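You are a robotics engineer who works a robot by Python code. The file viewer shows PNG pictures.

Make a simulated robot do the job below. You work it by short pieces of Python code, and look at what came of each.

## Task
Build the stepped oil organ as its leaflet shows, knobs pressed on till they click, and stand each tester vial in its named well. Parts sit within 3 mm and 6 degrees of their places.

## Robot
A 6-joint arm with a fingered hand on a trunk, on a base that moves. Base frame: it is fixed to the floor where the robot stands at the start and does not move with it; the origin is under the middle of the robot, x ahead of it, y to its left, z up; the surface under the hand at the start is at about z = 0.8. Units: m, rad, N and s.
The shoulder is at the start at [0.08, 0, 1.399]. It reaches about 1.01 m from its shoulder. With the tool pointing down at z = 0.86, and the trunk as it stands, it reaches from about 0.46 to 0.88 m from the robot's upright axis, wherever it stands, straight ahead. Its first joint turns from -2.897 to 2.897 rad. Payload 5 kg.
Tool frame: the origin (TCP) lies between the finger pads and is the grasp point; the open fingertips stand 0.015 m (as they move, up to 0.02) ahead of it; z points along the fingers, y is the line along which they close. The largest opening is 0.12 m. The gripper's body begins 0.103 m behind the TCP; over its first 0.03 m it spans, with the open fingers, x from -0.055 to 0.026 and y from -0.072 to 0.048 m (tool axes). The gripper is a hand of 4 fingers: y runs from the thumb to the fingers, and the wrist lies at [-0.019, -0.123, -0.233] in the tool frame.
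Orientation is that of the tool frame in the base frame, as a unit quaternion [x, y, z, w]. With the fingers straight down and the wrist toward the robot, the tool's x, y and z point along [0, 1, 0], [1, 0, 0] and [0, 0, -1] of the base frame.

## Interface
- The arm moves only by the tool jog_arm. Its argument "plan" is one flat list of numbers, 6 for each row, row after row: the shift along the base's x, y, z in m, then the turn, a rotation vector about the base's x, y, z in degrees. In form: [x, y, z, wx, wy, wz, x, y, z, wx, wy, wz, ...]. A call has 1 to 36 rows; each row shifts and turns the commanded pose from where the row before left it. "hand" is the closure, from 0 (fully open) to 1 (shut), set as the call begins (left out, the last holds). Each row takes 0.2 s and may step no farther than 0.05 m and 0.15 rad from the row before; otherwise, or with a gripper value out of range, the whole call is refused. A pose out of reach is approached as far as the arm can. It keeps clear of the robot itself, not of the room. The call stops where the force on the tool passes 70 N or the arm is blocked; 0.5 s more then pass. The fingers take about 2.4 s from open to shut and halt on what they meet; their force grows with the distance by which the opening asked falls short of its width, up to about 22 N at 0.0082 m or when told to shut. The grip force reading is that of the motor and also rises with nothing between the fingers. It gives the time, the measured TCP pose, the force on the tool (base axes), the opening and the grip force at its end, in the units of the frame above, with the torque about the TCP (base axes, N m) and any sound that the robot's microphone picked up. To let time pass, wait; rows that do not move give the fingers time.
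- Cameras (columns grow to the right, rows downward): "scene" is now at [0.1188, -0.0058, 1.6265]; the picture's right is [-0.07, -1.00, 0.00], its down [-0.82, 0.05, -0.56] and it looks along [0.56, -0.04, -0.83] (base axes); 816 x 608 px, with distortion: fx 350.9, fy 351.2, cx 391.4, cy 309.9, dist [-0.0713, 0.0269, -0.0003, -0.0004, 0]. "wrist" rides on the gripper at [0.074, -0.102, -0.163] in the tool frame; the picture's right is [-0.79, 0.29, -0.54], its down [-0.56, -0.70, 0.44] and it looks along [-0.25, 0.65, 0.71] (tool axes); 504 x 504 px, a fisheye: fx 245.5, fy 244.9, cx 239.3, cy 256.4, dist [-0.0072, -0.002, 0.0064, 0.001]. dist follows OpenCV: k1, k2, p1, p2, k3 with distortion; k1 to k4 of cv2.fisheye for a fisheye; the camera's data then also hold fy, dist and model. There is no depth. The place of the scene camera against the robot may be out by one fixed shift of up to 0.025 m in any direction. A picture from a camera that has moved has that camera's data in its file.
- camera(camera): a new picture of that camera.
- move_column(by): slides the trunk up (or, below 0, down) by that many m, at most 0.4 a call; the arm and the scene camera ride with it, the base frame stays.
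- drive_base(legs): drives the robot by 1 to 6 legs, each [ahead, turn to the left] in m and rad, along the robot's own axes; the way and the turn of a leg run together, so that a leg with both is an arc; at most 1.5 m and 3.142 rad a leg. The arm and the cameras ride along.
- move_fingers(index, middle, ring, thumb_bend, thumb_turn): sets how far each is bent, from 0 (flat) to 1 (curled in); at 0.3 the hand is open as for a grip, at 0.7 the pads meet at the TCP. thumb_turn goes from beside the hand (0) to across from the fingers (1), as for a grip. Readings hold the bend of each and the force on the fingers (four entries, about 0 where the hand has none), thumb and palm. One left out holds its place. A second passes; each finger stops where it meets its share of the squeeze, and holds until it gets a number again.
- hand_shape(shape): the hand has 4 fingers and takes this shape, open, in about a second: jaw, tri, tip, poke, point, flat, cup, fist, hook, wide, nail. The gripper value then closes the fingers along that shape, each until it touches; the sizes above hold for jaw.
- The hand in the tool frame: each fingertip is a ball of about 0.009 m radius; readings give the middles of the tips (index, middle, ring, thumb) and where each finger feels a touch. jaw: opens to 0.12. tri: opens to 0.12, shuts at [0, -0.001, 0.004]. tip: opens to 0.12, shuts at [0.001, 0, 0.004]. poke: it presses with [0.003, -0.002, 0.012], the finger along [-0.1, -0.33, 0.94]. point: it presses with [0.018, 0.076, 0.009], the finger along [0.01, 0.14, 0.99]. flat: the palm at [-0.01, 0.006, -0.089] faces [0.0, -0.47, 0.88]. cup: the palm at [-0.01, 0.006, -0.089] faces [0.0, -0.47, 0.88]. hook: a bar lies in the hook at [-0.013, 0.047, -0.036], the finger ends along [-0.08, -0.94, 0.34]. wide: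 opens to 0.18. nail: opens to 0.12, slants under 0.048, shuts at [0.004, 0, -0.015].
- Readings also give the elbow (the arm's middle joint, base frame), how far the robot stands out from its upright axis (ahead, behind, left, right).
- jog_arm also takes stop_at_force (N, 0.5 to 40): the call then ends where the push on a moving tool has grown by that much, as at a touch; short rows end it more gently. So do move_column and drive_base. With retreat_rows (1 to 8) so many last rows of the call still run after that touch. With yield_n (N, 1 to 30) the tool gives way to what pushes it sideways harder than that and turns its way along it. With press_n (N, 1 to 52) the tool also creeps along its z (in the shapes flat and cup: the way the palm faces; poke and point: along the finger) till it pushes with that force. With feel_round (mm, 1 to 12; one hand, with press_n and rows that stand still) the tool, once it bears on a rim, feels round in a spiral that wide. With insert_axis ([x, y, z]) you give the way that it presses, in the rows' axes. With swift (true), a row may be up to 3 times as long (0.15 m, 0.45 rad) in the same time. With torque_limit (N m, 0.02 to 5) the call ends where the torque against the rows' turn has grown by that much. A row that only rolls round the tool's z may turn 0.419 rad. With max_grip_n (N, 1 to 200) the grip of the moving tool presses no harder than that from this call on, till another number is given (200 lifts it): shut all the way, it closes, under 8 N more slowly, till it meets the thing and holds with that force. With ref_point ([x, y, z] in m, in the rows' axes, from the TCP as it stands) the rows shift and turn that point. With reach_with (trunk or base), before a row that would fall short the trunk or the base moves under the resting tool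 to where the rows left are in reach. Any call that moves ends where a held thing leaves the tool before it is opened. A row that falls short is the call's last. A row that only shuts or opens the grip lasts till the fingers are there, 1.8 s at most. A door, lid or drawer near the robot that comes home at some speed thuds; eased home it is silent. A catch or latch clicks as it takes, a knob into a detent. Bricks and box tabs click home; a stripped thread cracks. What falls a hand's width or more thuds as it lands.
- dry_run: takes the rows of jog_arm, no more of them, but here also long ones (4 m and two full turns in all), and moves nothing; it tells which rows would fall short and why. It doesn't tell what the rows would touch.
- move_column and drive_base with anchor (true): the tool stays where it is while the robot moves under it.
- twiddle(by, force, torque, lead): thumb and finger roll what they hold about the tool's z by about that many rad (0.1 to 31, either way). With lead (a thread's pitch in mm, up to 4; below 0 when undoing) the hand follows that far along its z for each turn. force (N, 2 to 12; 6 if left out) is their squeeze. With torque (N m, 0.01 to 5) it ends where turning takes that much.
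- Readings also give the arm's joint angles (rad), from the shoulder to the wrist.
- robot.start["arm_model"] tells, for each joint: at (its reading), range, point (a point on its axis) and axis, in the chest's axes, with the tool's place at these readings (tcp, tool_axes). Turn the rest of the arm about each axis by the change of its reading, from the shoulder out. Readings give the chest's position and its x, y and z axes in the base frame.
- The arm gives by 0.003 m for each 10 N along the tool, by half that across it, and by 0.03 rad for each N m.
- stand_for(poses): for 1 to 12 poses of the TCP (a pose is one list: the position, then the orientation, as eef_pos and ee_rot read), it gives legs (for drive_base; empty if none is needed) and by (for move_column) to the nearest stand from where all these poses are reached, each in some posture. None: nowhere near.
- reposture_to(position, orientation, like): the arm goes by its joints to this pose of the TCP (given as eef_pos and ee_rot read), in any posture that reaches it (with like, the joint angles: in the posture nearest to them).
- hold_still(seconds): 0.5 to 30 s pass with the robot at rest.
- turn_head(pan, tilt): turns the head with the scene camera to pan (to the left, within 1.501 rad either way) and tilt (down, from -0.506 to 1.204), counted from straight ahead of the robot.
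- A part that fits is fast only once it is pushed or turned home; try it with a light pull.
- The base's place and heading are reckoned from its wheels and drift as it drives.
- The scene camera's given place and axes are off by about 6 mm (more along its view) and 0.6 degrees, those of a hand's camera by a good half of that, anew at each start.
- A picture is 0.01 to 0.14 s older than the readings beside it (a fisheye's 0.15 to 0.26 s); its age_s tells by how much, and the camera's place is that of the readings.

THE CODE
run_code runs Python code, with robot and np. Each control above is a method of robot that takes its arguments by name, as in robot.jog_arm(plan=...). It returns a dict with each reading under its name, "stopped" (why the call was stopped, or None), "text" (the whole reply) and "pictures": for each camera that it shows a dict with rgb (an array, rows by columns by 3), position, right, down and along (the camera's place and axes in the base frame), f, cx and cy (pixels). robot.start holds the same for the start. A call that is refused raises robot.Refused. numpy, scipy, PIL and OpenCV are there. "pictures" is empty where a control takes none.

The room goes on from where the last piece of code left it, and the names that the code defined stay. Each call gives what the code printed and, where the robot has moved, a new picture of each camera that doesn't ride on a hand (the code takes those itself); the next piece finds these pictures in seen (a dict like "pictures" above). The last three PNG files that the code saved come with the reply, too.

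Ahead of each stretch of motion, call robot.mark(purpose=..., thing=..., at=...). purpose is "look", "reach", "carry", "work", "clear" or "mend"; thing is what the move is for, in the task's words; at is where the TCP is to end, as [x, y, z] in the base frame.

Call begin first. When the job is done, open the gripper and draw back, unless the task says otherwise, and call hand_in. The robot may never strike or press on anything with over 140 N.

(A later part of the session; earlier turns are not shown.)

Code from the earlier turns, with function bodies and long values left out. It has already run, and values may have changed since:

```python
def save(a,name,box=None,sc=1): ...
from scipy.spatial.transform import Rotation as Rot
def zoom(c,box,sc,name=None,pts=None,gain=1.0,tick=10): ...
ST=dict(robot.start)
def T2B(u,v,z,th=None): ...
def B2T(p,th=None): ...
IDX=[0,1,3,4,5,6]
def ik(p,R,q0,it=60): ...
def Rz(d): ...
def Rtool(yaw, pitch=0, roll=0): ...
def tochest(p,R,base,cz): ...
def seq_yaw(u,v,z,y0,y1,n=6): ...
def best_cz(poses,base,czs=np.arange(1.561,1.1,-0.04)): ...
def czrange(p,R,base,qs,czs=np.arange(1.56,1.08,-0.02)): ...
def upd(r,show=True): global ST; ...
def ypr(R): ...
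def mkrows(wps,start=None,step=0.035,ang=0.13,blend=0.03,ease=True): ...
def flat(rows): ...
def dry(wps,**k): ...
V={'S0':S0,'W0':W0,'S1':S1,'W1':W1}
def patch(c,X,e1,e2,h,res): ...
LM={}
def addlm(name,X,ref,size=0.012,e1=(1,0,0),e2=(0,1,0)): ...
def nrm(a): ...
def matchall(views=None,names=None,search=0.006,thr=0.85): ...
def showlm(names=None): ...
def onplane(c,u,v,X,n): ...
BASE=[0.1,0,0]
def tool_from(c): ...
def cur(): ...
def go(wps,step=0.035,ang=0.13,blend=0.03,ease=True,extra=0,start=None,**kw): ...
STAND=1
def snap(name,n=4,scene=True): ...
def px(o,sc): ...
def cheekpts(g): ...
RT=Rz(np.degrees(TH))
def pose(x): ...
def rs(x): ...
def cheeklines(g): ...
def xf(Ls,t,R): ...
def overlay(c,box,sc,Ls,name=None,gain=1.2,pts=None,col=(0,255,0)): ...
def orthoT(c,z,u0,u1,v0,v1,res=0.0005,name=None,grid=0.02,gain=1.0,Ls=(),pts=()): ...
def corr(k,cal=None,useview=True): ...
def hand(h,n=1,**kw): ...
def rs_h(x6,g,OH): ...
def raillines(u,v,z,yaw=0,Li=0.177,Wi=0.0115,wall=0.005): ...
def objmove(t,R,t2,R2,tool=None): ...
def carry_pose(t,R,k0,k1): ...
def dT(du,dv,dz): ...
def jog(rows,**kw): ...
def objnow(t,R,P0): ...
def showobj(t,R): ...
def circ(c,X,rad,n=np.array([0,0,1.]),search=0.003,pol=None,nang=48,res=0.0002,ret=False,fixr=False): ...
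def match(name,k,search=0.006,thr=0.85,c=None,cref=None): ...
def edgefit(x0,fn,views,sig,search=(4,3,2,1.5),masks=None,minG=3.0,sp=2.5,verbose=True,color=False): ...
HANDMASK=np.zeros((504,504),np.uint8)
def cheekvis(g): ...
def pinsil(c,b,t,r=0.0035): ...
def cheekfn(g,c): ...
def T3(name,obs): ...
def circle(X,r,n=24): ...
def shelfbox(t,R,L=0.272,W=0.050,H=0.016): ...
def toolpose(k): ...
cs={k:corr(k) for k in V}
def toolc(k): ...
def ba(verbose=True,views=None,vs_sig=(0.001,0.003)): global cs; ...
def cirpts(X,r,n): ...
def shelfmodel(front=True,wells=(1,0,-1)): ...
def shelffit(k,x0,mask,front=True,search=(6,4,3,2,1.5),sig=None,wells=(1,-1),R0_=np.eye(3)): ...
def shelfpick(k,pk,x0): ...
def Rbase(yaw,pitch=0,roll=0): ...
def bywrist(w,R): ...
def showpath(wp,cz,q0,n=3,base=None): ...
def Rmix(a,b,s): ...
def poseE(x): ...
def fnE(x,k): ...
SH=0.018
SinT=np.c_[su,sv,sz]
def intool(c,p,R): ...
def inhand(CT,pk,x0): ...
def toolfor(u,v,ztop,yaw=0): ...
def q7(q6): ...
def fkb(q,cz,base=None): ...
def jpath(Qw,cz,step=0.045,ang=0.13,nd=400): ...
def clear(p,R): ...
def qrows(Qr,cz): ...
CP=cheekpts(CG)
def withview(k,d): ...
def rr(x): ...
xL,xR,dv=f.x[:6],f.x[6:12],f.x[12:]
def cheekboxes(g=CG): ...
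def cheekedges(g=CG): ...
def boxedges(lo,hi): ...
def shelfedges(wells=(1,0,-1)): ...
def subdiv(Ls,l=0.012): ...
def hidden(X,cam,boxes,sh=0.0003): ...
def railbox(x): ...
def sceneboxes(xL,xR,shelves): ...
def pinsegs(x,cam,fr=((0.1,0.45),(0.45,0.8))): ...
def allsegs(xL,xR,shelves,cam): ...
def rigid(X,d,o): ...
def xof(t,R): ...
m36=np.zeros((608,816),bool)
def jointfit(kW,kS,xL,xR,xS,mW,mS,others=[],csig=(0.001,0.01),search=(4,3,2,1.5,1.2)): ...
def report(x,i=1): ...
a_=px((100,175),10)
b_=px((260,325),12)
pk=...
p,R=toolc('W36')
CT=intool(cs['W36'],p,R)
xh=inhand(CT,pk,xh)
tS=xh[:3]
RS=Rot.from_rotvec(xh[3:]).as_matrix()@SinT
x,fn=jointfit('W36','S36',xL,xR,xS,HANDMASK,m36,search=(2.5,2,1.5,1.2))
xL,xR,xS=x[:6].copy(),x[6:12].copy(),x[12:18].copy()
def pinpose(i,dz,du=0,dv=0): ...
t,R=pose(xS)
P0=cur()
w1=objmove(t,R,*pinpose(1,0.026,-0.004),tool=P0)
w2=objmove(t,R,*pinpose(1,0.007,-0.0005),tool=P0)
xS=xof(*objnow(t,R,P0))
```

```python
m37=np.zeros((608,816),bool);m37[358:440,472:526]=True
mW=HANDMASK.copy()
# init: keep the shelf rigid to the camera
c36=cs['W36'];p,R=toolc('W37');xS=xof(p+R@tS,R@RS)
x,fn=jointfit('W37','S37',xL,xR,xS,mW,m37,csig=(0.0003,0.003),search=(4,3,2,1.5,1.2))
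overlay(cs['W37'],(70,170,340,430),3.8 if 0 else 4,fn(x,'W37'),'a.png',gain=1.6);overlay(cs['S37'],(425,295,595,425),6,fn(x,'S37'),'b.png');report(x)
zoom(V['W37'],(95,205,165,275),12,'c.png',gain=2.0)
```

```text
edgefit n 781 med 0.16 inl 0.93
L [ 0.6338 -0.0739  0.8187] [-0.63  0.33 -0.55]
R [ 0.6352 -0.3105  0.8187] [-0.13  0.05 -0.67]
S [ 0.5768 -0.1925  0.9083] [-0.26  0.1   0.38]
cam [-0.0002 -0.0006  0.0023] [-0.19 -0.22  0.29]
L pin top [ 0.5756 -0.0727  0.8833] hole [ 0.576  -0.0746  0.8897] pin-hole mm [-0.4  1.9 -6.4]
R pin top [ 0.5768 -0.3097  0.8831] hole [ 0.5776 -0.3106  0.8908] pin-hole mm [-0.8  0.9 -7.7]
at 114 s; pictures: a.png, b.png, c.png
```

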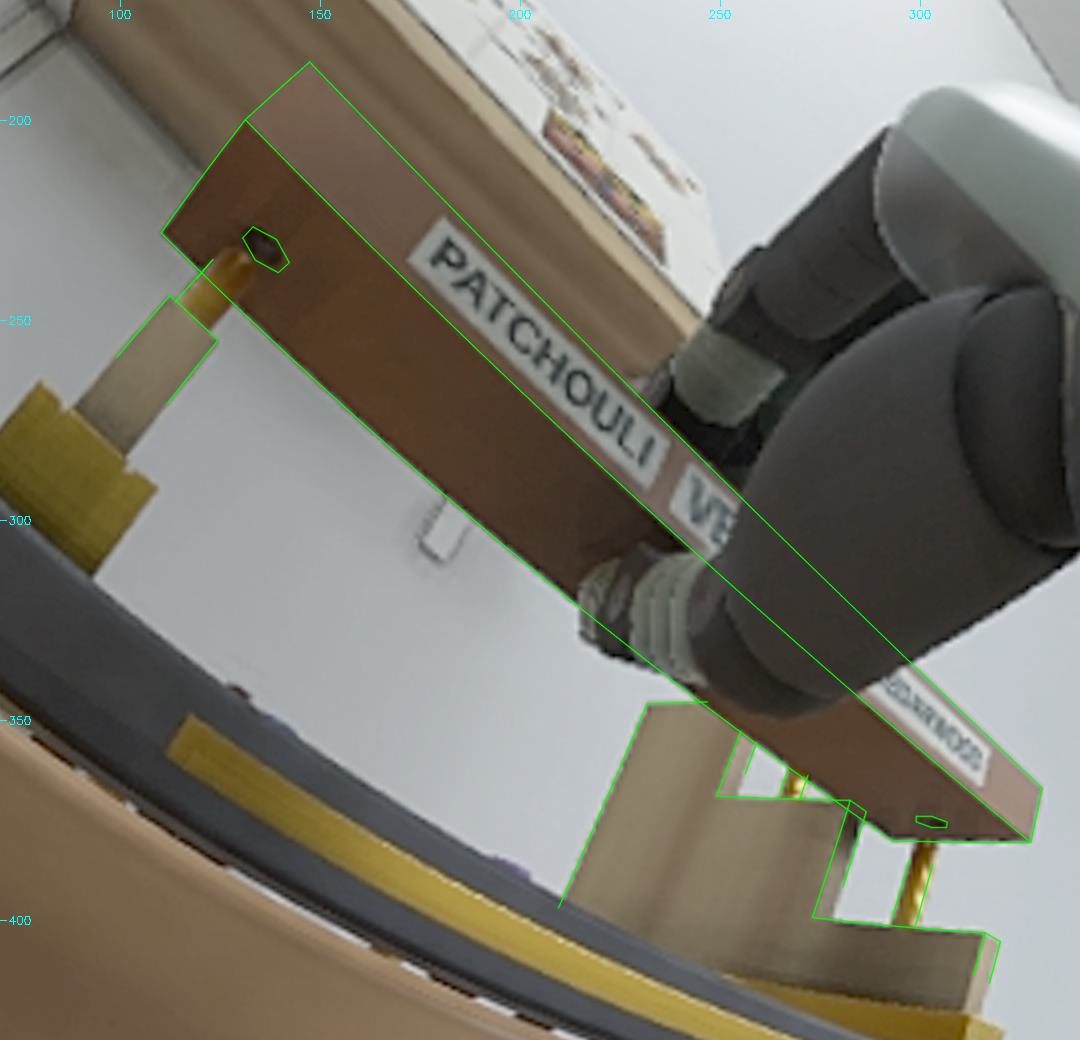

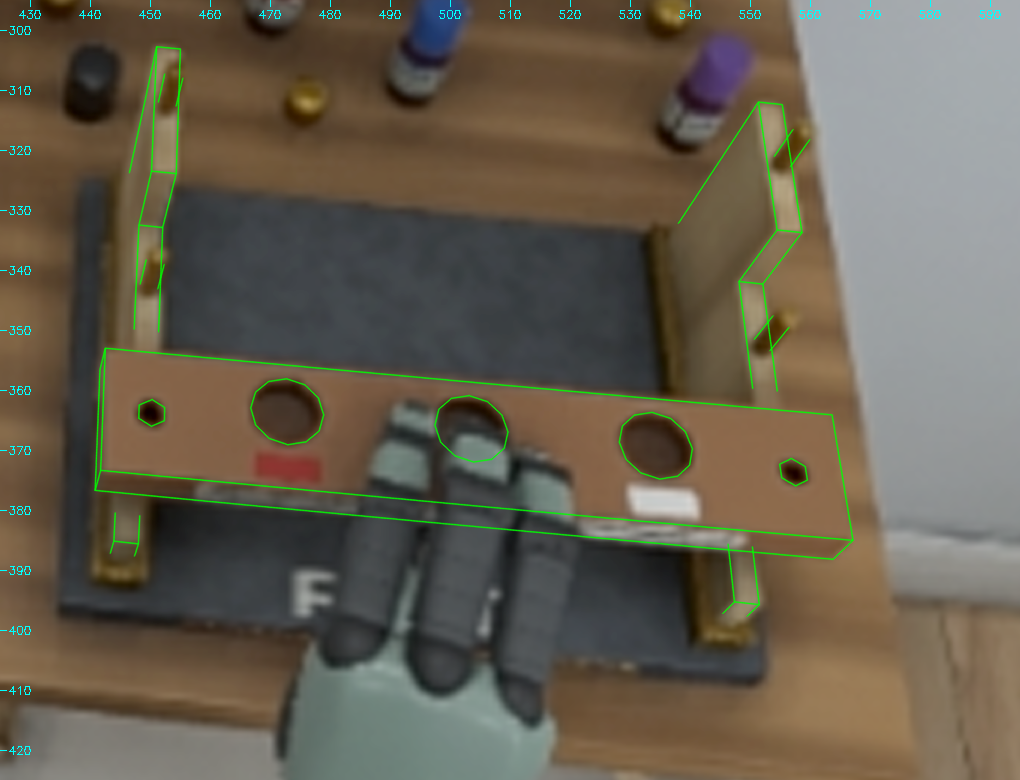

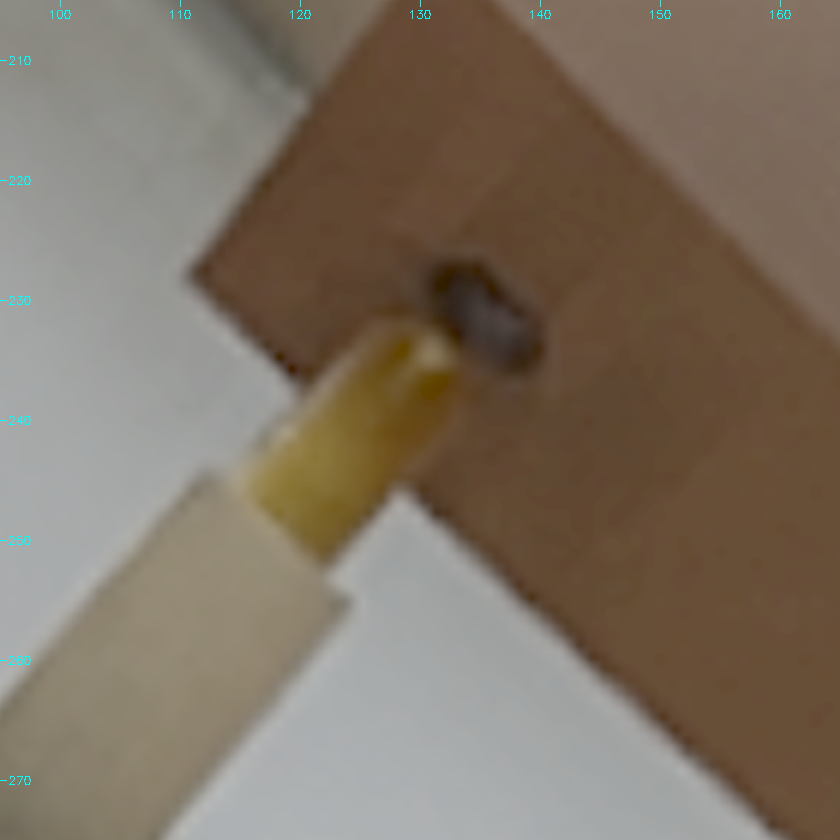

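```python
jog([[-0.0006,0.0014,-0.002]]+[[0,0,-0.003]]*4,stop_at_force=3)
snap('38');save(V['W38']['rgb'],'w.png',box=(40,150,380,470),sc=3)
```

```text
t 115.0 stop None | T [ 0.5706 -0.172   0.8908] ypr [-12.  -88.8  -2.9] F [0.2, 0.0, -0.6] Tq [-0.09, 0.05, -0.04] w 0.01 g 15.7 cz 1.3915 q [1.031, -0.171, 0.0, 1.196, -0.55, 1.33, 0.518]
    {'touch': [[0.0081, 0.0058, 0.0044], [-0.0156, 0.006, 0.0012], [-0.0356, 0.0056, -0.0003], [0.0001, -0.0128, 0.0026]], "joints allow a turn about the tool's z of": [0.698, -2.793]}
   now [ 0.5696 -0.172   0.8889] [-12.2  -88.77  -2.99] moved [  0.2   1.7 -15.2] F_T [ 0.2  0.  -0.6] ff [10.3, 2.4, 3.2, 0.0, 15.8, 0.0]
at 115 s; pictures: scene, w.png
```

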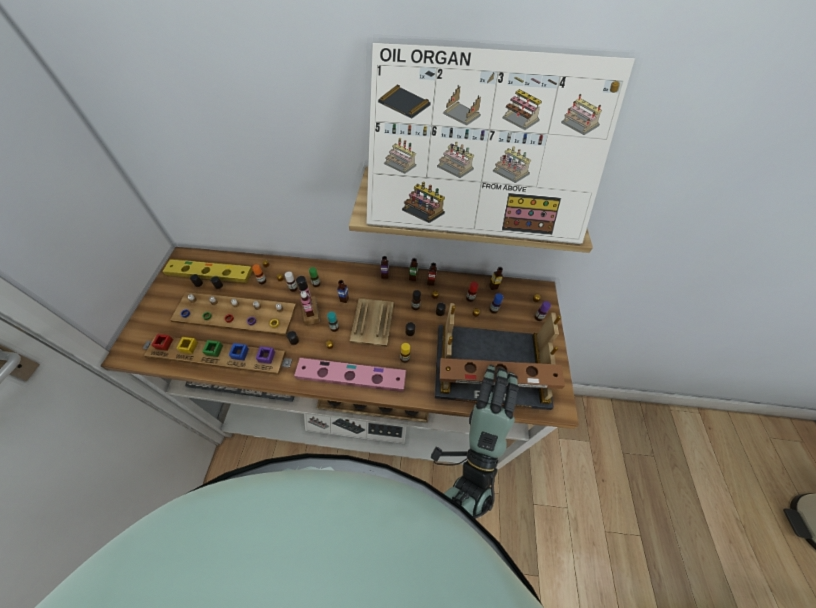

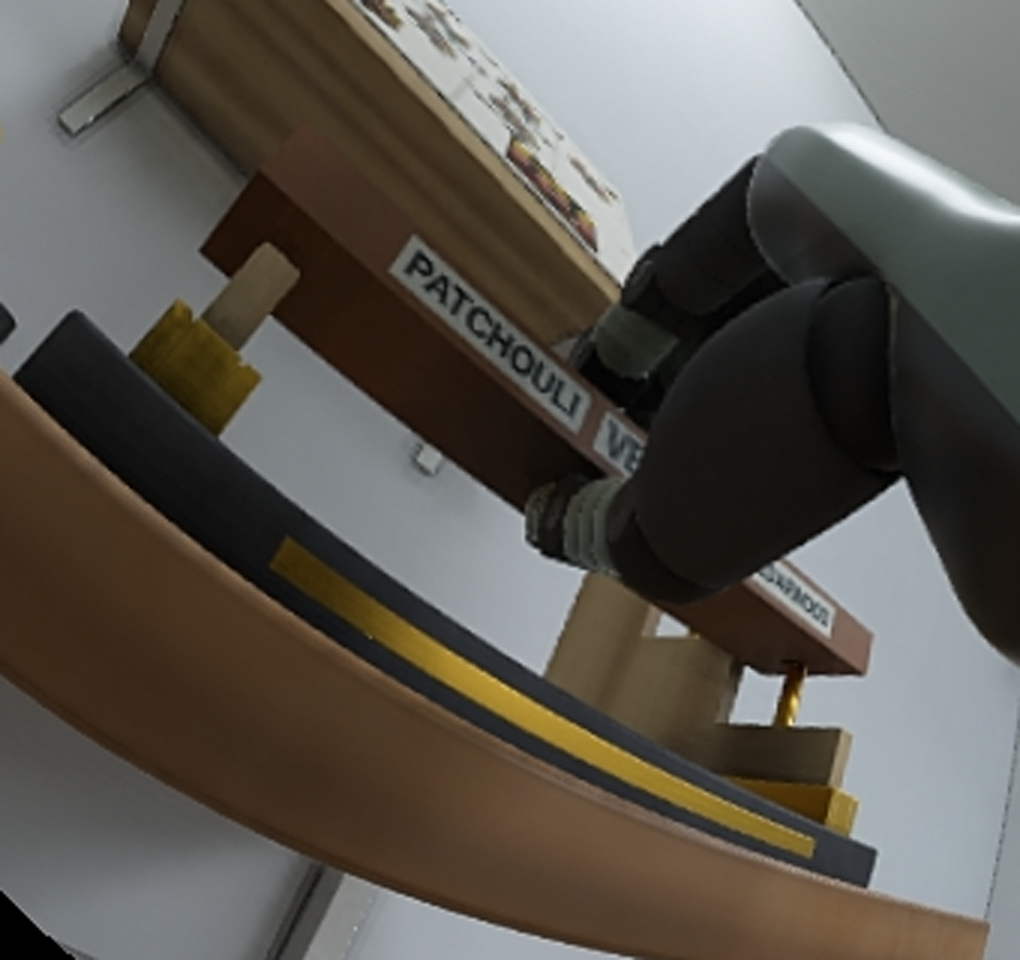

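```python
matchall(['S38']);ba(False)
zoom(V['W38'],(260,330,340,420),11,'a.png',gain=1.7)
zoom(V['W38'],(80,170,170,270),10,'b.png',gain=2.0)
zoom(V['S38'],(425,335,585,425),6,'c.png',gain=1.3)
```

```text
at 115 s; pictures: a.png, b.png, c.png
```

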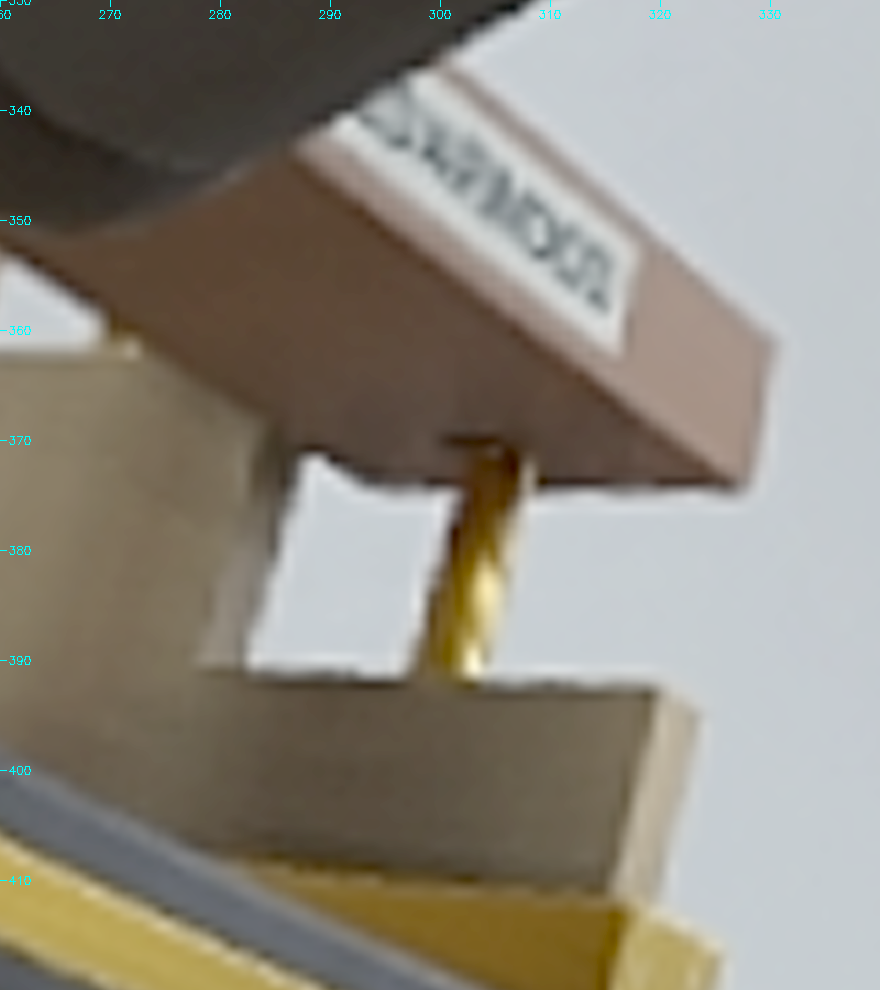

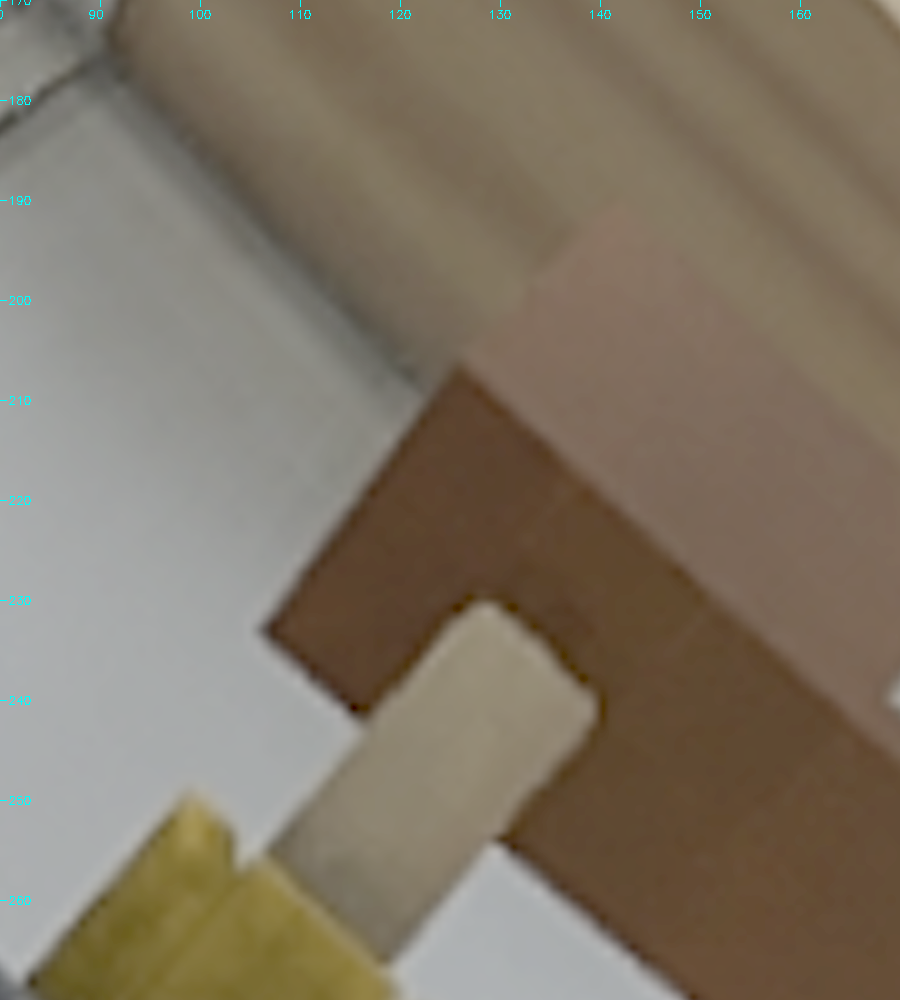

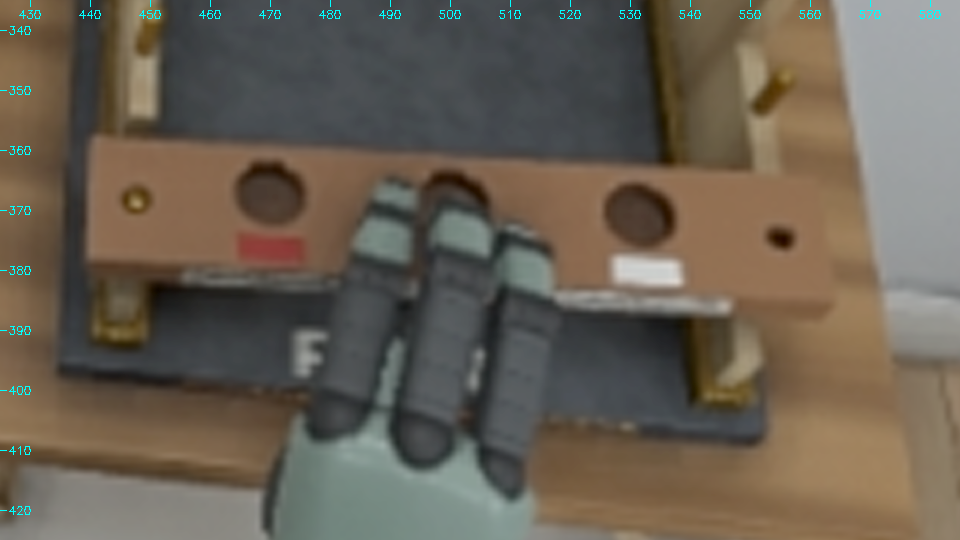

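```python
a_=px((80,170),10);b_=px((260,330),11)
pk=dict(tfl=a_(617,200),bfl=a_(460,362),bbl=a_(261,630),tfr=b_(780,342),bfr=b_(748,494),bbr=b_(375,490))
p,R=toolc('W38');CT=intool(cs['W38'],p,R)
xh2=inhand(CT,pk,xh);xS=xof(p+R@xh2[:3],R@Rot.from_rotvec(xh2[3:]).as_matrix()@SinT)
m38=np.zeros((608,816),bool);m38[360:440,468:522]=True
x,fn=jointfit('W38','S38',xL,xR,xS,mW,m38,csig=(0.0005,0.004),search=(3,2,1.5,1.2))
overlay(cs['W38'],(260,330,340,420),11,fn(x,'W38'),'a.png',gain=1.6);overlay(cs['S38'],(425,295,595,425),6,fn(x,'S38'),'b.png');report(x)
```

```text
[-0.0162  0.0079  0.0112] [-3.22 -1.02 -0.02] [ 0.  -0.1 -0.1  0.   0.1  0.1 -0.1  0.1  0.2 -0.1 -0.1 -0.1]
edgefit n 704 med 0.1 inl 0.91
L [ 0.6339 -0.0726  0.8187] [-0.7   0.37 -0.08]
R [ 0.6352 -0.3104  0.8189] [-0.21  0.   -0.44]
S [ 0.5763 -0.1897  0.8952] [-3.51 -0.65  1.03]
cam [ 0.0003 -0.0007  0.0008] [-0.14 -0.16  0.17]
L pin top [ 0.5758 -0.0717  0.8834] hole [ 0.5745 -0.073   0.87  ] pin-hole mm [ 1.3  1.3 13.4]
R pin top [ 0.5767 -0.3097  0.8832] hole [ 0.5786 -0.3085  0.8845] pin-hole mm [-2.  -1.1 -1.3]
at 115 s; pictures: a.png, b.png
```

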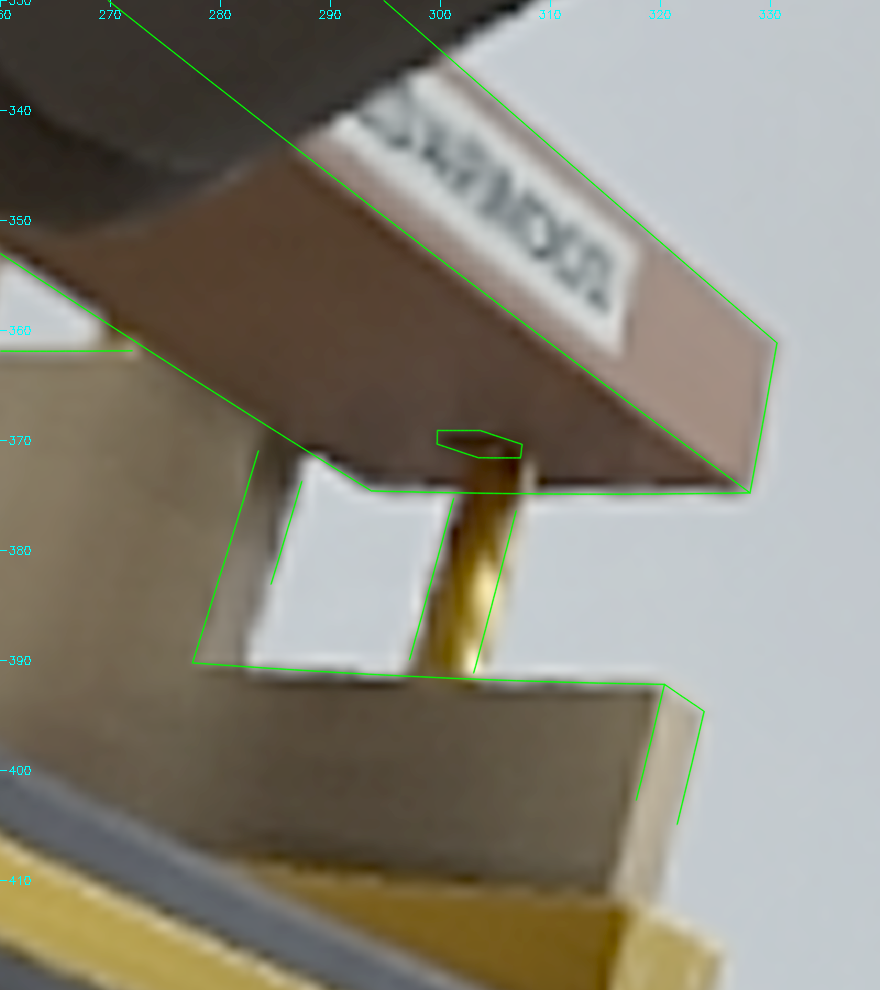

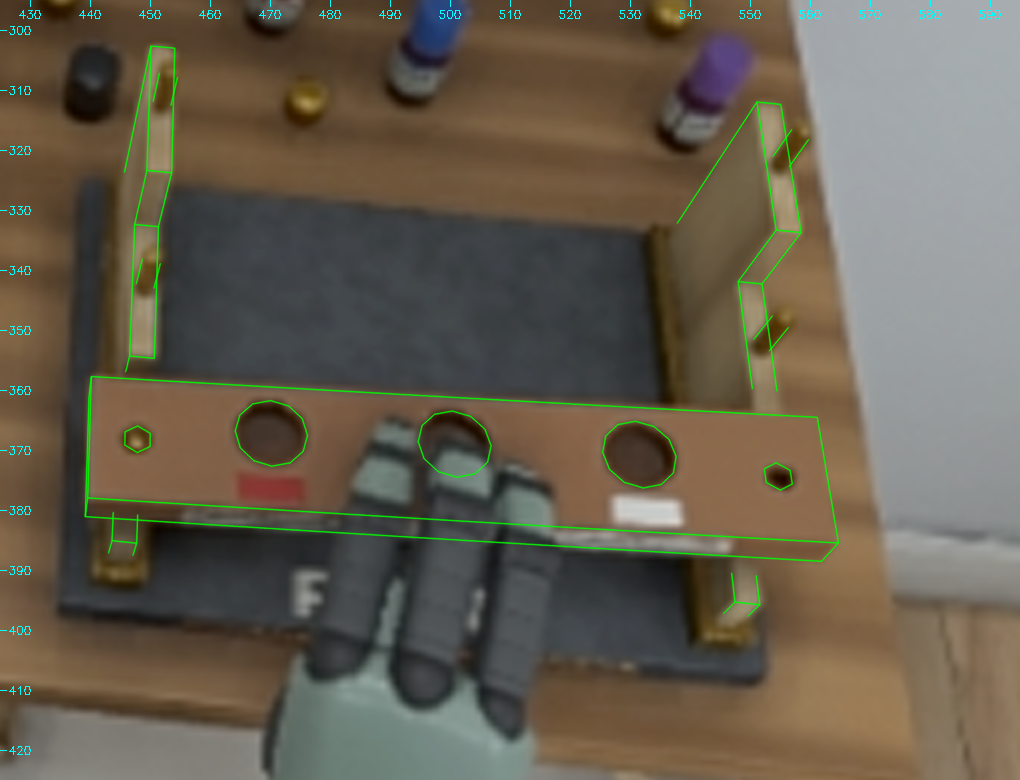

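```python
jog([[-0.0002,-0.0008,0.0,0,0,-0.45]]*2+[[0]*6])
snap('39');zoom(V['W39'],(260,330,340,420),8,'a.png',gain=1.7);zoom(V['S39'],(425,335,585,425),6,'c.png',gain=1.3)
```

```text
t 115.9 stop None | T [ 0.57   -0.1727  0.8892] ypr [-12.7 -88.5  -2.6] F [0.4, -0.4, -2.8] Tq [0.04, -0.02, 0.0] w 0.01 g 16.1 cz 1.3915 q [1.028, -0.175, 0.0, 1.199, -0.539, 1.318, 0.515]
    {'touch': [[0.0074, 0.0067, 0.0045], [-0.0153, 0.005, 0.0013], [-0.0348, 0.0047, 0.0002], [-0.0001, -0.0124, 0.0033]], "joints allow a turn about the tool's z of": [0.698, -2.793]}
   now [ 0.5688 -0.1736  0.8891] [-12.63 -88.46  -2.55] moved [-0.8 -1.6  0.2] F_T [ 0.5 -0.3 -2.8] ff [11.5, 1.8, 1.3, 0.0, 16.1, 0.0]
at 116 s; pictures: scene, a.png, c.png
```

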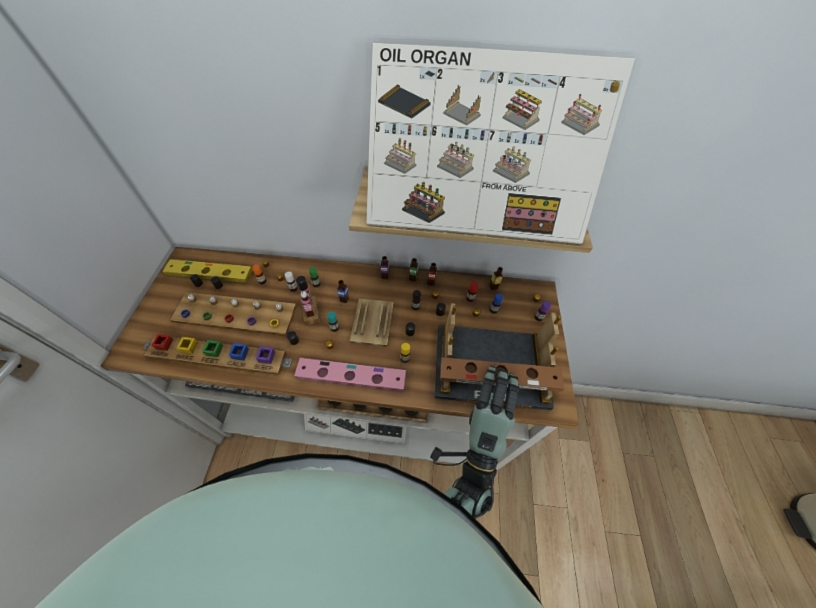

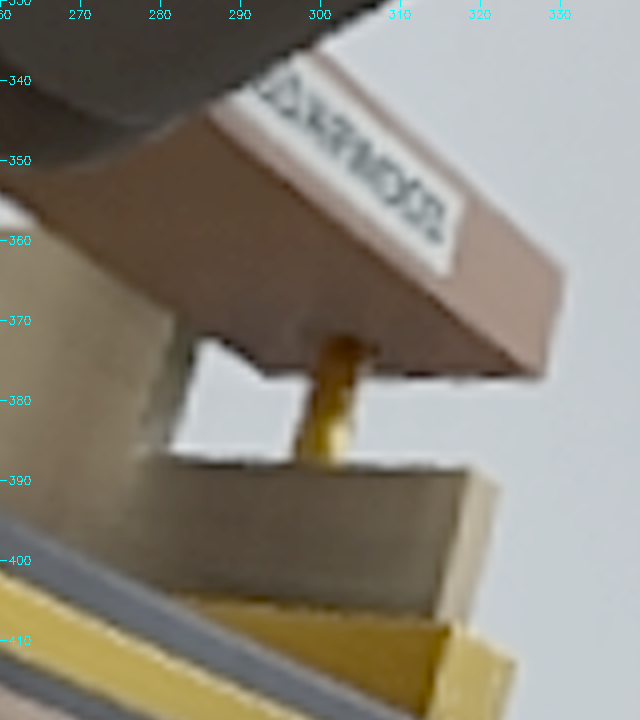

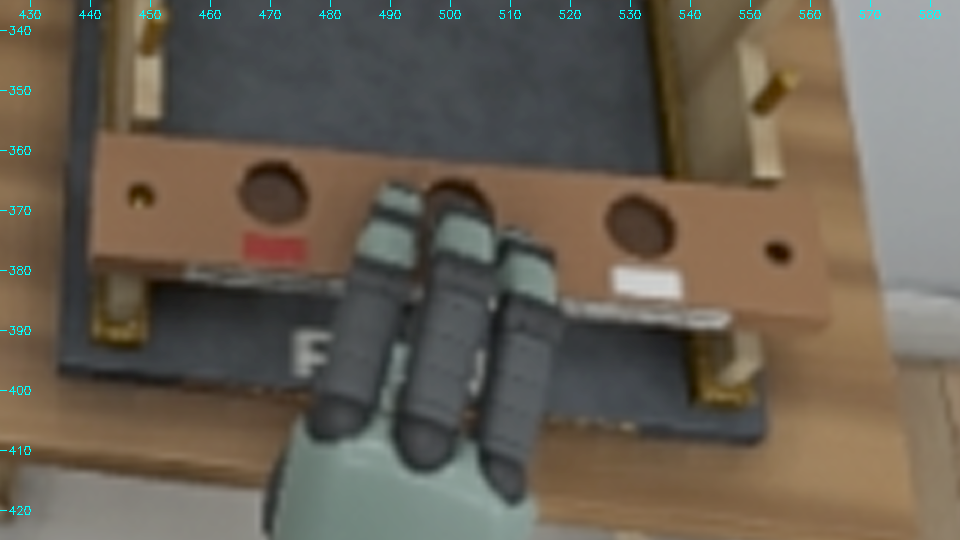

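```python
jog([[0,0,-0.003,0.1,0,0]]*5+[[0,0,-0.002,0,0,0]]*3,stop_at_force=3.5)
snap('40');save(V['W40']['rgb'],'w.png',box=(40,150,380,470),sc=3);zoom(V['S40'],(425,335,585,425),6,'c.png',gain=1.3)
```

```text
t 118.2 stop stopped in row 8: the force on the tool changed by as much as was asked; the commanded pose now lies on the row's line, as far along as the tool got | T [ 0.57   -0.1732  0.8714] ypr [-12.7 -88.4  -2.1] F [0.6, -1.3, 1.6] Tq [-0.06, 0.01, 0.05] w 0.0108 g 16.4 cz 1.3915 q [1.028, -0.143, 0.0, 1.103, -0.529, 1.37, 0.485]
    {'touch': [[0.0077, 0.007, 0.0053], [-0.0148, 0.0064, 0.001], [-0.0363, 0.005, 0.0002], [0.0002, -0.011, 0.0034]], "joints allow a turn about the tool's z of": [0.873, -2.793], 'stopped in row 8': "the force on the tool changed by as much as was asked; the commanded pose now lies on the row's line, as far along as the tool got"}
   now [ 0.569  -0.174   0.8706] [-12.7  -88.37  -2.12] moved [  0.2  -0.5 -18.5] F_T [ 0.8 -1.2  1.6] ff [11.8, 2.9, 2.0, 0.1, 14.9, 0.0]
at 118 s; pictures: scene, w.png, c.png
```

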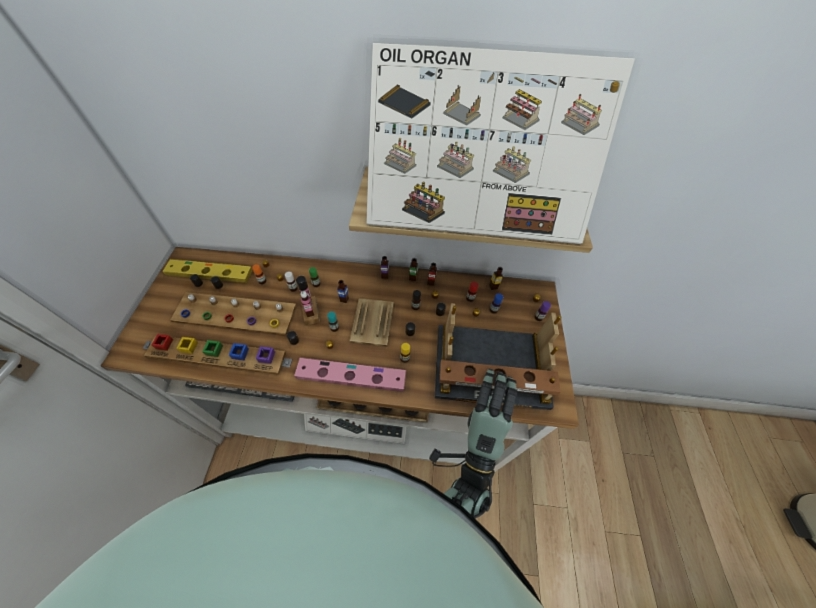

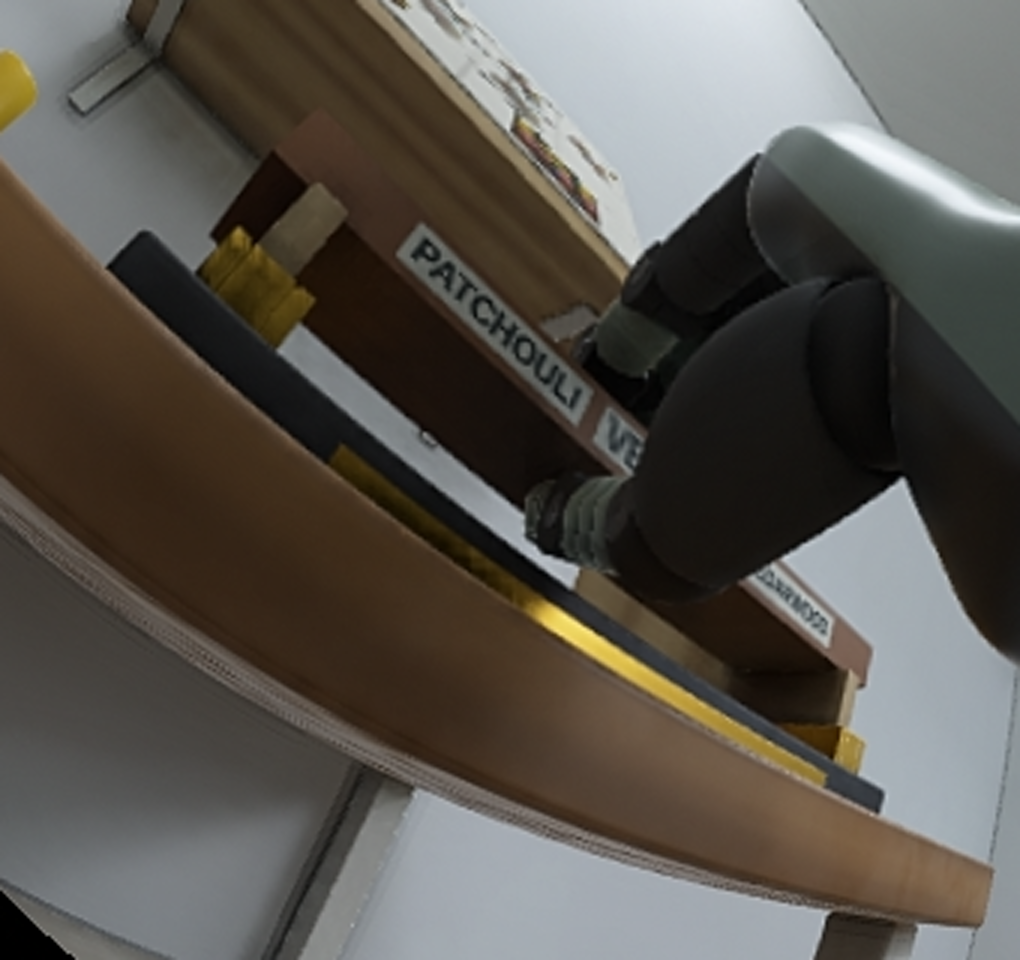

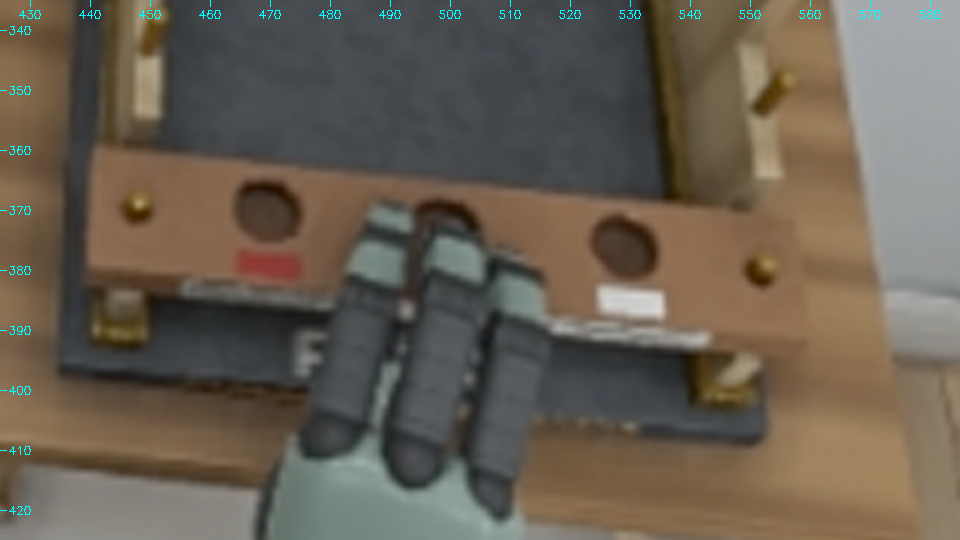

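```python
p,R=cur()
robot.mark(purpose='clear',thing='brown shelf',at=[round(float(a),3) for a in p+dT(-0.06,0.005,0.01)])
hand(0.765,n=3)
if max(ST['finger forces'])<1.5:
    jog([[-0.004,0,0],[-0.008,0,0],[-0.010,0,0],[-0.012,0,0.001],[-0.014,0.002,0.004],[-0.012,0.003,0.005]])
snap('41');save(V['W41']['rgb'],'w.png',sc=2)
```

```text
t 119.7 stop None | T [ 0.57   -0.1731  0.8714] ypr [-12.7 -88.4  -2.1] F [0.1, 0.7, -0.4] Tq [0.02, -0.01, 0.0] w 0.0293 g 0.1 cz 1.3915 q [1.028, -0.143, 0.0, 1.105, -0.529, 1.368, 0.485]
    {'mean force': [-0.02, 0.13, 0.61], "joints allow a turn about the tool's z of": [0.873, -2.793]}
   now [ 0.5689 -0.174   0.8706] [-12.72 -88.34  -2.09] ff [0.1, 0.0, 0.0, 0.0, 0.0, 0.0] tips [[0.0082, 0.0228, 0.0038], [-0.0145, 0.0231, 0.0053], [-0.0362, 0.0227, 0.0002], [0.0003, -0.0245, 0.0031]] bend [0.61, 0.61, 0.61, 0.6, 1.0]
t 121.4 stop None | T [ 0.5102 -0.1684  0.8831] ypr [-12.9 -88.3  -2.1] F [0.2, -0.2, 0.1] Tq [0.02, 0.0, -0.03] w 0.0292 g 0.1 cz 1.3915 q [1.239, -0.253, 0.0, 1.239, -0.675, 1.447, 0.646]
    {"joints allow a turn about the tool's z of": [0.524, -2.967]}
   now [ 0.5083 -0.1688  0.8816] [-12.75 -88.34  -2.23] moved [-60.7   5.2  11.1] F_T [ 0.2 -0.2  0.1] ff [0.1, 0.0, 0.1, 0.0, 0.0, 0.0]
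at 121 s; pictures: scene, w.png
```

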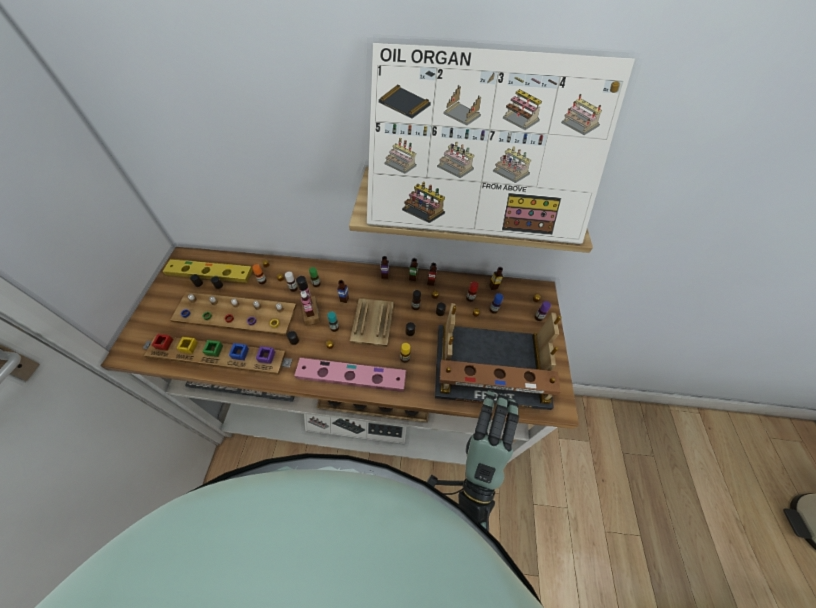

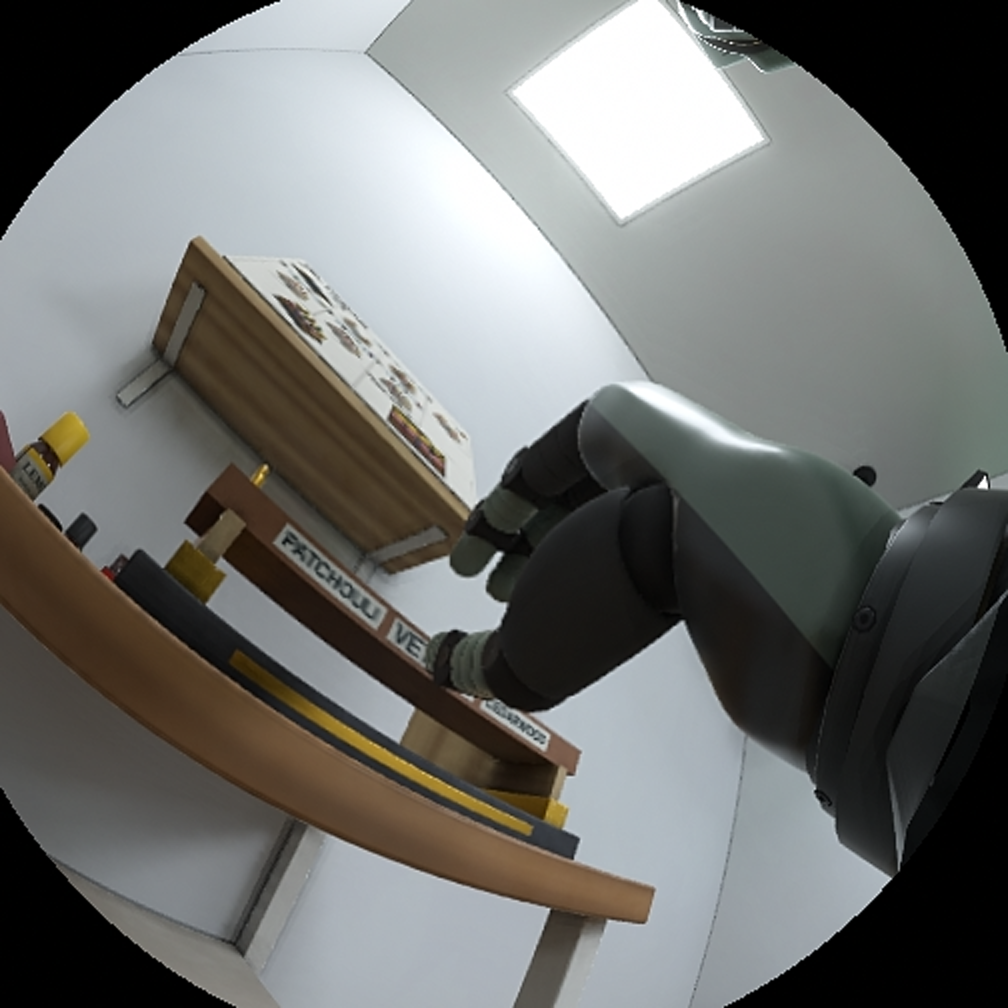

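```python
matchall(['S41']);ba(False)
showlm([n for n in LM if n.startswith('pk_') or n.startswith('ye_')])
h1,h2=B2T(LM['pk_h1']['X']),B2T(LM['pk_h2']['X']);pc=(h1+h2)/2;print(pc,np.linalg.norm(h1-h2))
d=h1-h2 if h1[1]>h2[1] else h2-h1;pyaw=np.degrees(np.arctan2(-d[0],d[1]));print('yaw',pyaw)
qs=[0,0.5,0,0.6,0,-1.7,-2.7]
for z in (0.8155,0.85,0.88):
  for roll in (4,6):
    R=Rtool(180+pyaw,0,roll);p=T2B(pc[0],pc[1]-0.006,z)
    print(z,roll,czrange(p,R,BASE,qs,np.arange(1.56,1.40,-0.005)))
for cz in (1.50,1.52,1.54):
    for z in (0.8155,0.85,0.88):
        q,e=ik(*tochest(T2B(pc[0],pc[1]-0.006,z),Rtool(180+pyaw,0,5),BASE,cz),qs);print(cz,z,q[IDX].round(2),round(e,4))
```

```text
pk_h1 [0.5684 0.2773 0.8168] [0.5 0.5 0.4] 19 max 0.27 S23
pk_h2 [0.5666 0.0413 0.8162] [0.4 0.4 0.4] 25 max 0.32 W12
pk_l1 [0.5848 0.2271 0.8171] [0.4 0.4 0.3] 24 max 0.12 W4
pk_l2 [0.5846 0.1593 0.8166] [0.4 0.4 0.3] 23 max 0.31 W13
pk_l3 [0.5846 0.091  0.8165] [0.4 0.4 0.4] 21 max 0.48 W29
pk_w1 [0.5622 0.2275 0.8161] [0.5 0.5 0.3] 20 max 0.19 W3
pk_w2 [0.5618 0.1595 0.816 ] [0.4 0.4 0.3] 23 max 0.21 W0
pk_w3 [0.5613 0.0915 0.8162] [0.4 0.4 0.4] 21 max 0.45 S1
ye_h1 [0.8776 0.8324 0.7913] [6.1 7.5 5.6] 1 max 1.08 W1
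ye_h2 [0.8566 0.5567 0.817 ] [1.2 1.  0.9] 15 max 0.32 S2
ye_w1 [0.8521 0.7473 0.8165] [1.4 1.4 0.9] 16 max 0.18 S23
ye_w2 [0.8523 0.6777 0.8164] [1.3 1.3 0.9] 16 max 0.22 S23
ye_w3 [0.8514 0.6083 0.8162] [1.2 1.1 0.9] 16 max 0.29 S1
ye_l1 [0.8744 0.7474 0.8167] [1.4 1.4 0.8] 19 max 0.27 W21
ye_l2 [0.8741 0.6784 0.8166] [1.3 1.2 0.8] 19 max 0.16 W0
[0.5675 0.1593 0.8165] 0.23605229124736843
yaw -0.41550176565495134
0.8155 4 ('1.51..1.56', array([ 0.76,  0.13, -1.89, -2.82]))
0.8155 6 ('1.51..1.56', array([ 0.74,  0.11, -1.88, -2.79]))
0.85 4 ('1.54..1.56', array([ 0.85,  0.14, -1.95, -2.81]))
0.85 6 ('1.54..1.56', array([ 0.86,  0.12, -1.97, -2.78]))
0.88 4 None
0.88 6 None
1.5 0.8155 [-0.12  0.45  0.92  0.13 -2.01 -2.79] 0.0018
1.5 0.85 [-0.12  0.42  1.08  0.14 -2.01 -2.77] 0.0521
1.5 0.88 [-0.12  0.41  1.19  0.15 -2.01 -2.75] 0.0947
1.52 0.8155 [-0.12  0.48  0.81  0.12 -1.93 -2.8 ] 0.0
1.52 0.85 [-0.12  0.44  0.99  0.13 -2.01 -2.78] 0.0233
1.52 0.88 [-0.12  0.42  1.12  0.14 -2.01 -2.76] 0.0663
1.54 0.8155 [-0.12  0.52  0.68  0.12 -1.84 -2.81] 0.0
1.54 0.85 [-0.12  0.46  0.89  0.13 -1.99 -2.79] 0.0
1.54 0.88 [-0.12  0.43  1.03  0.14 -2.01 -2.77] 0.0378
at 121 s; pictures: none, as the robot has not moved
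```

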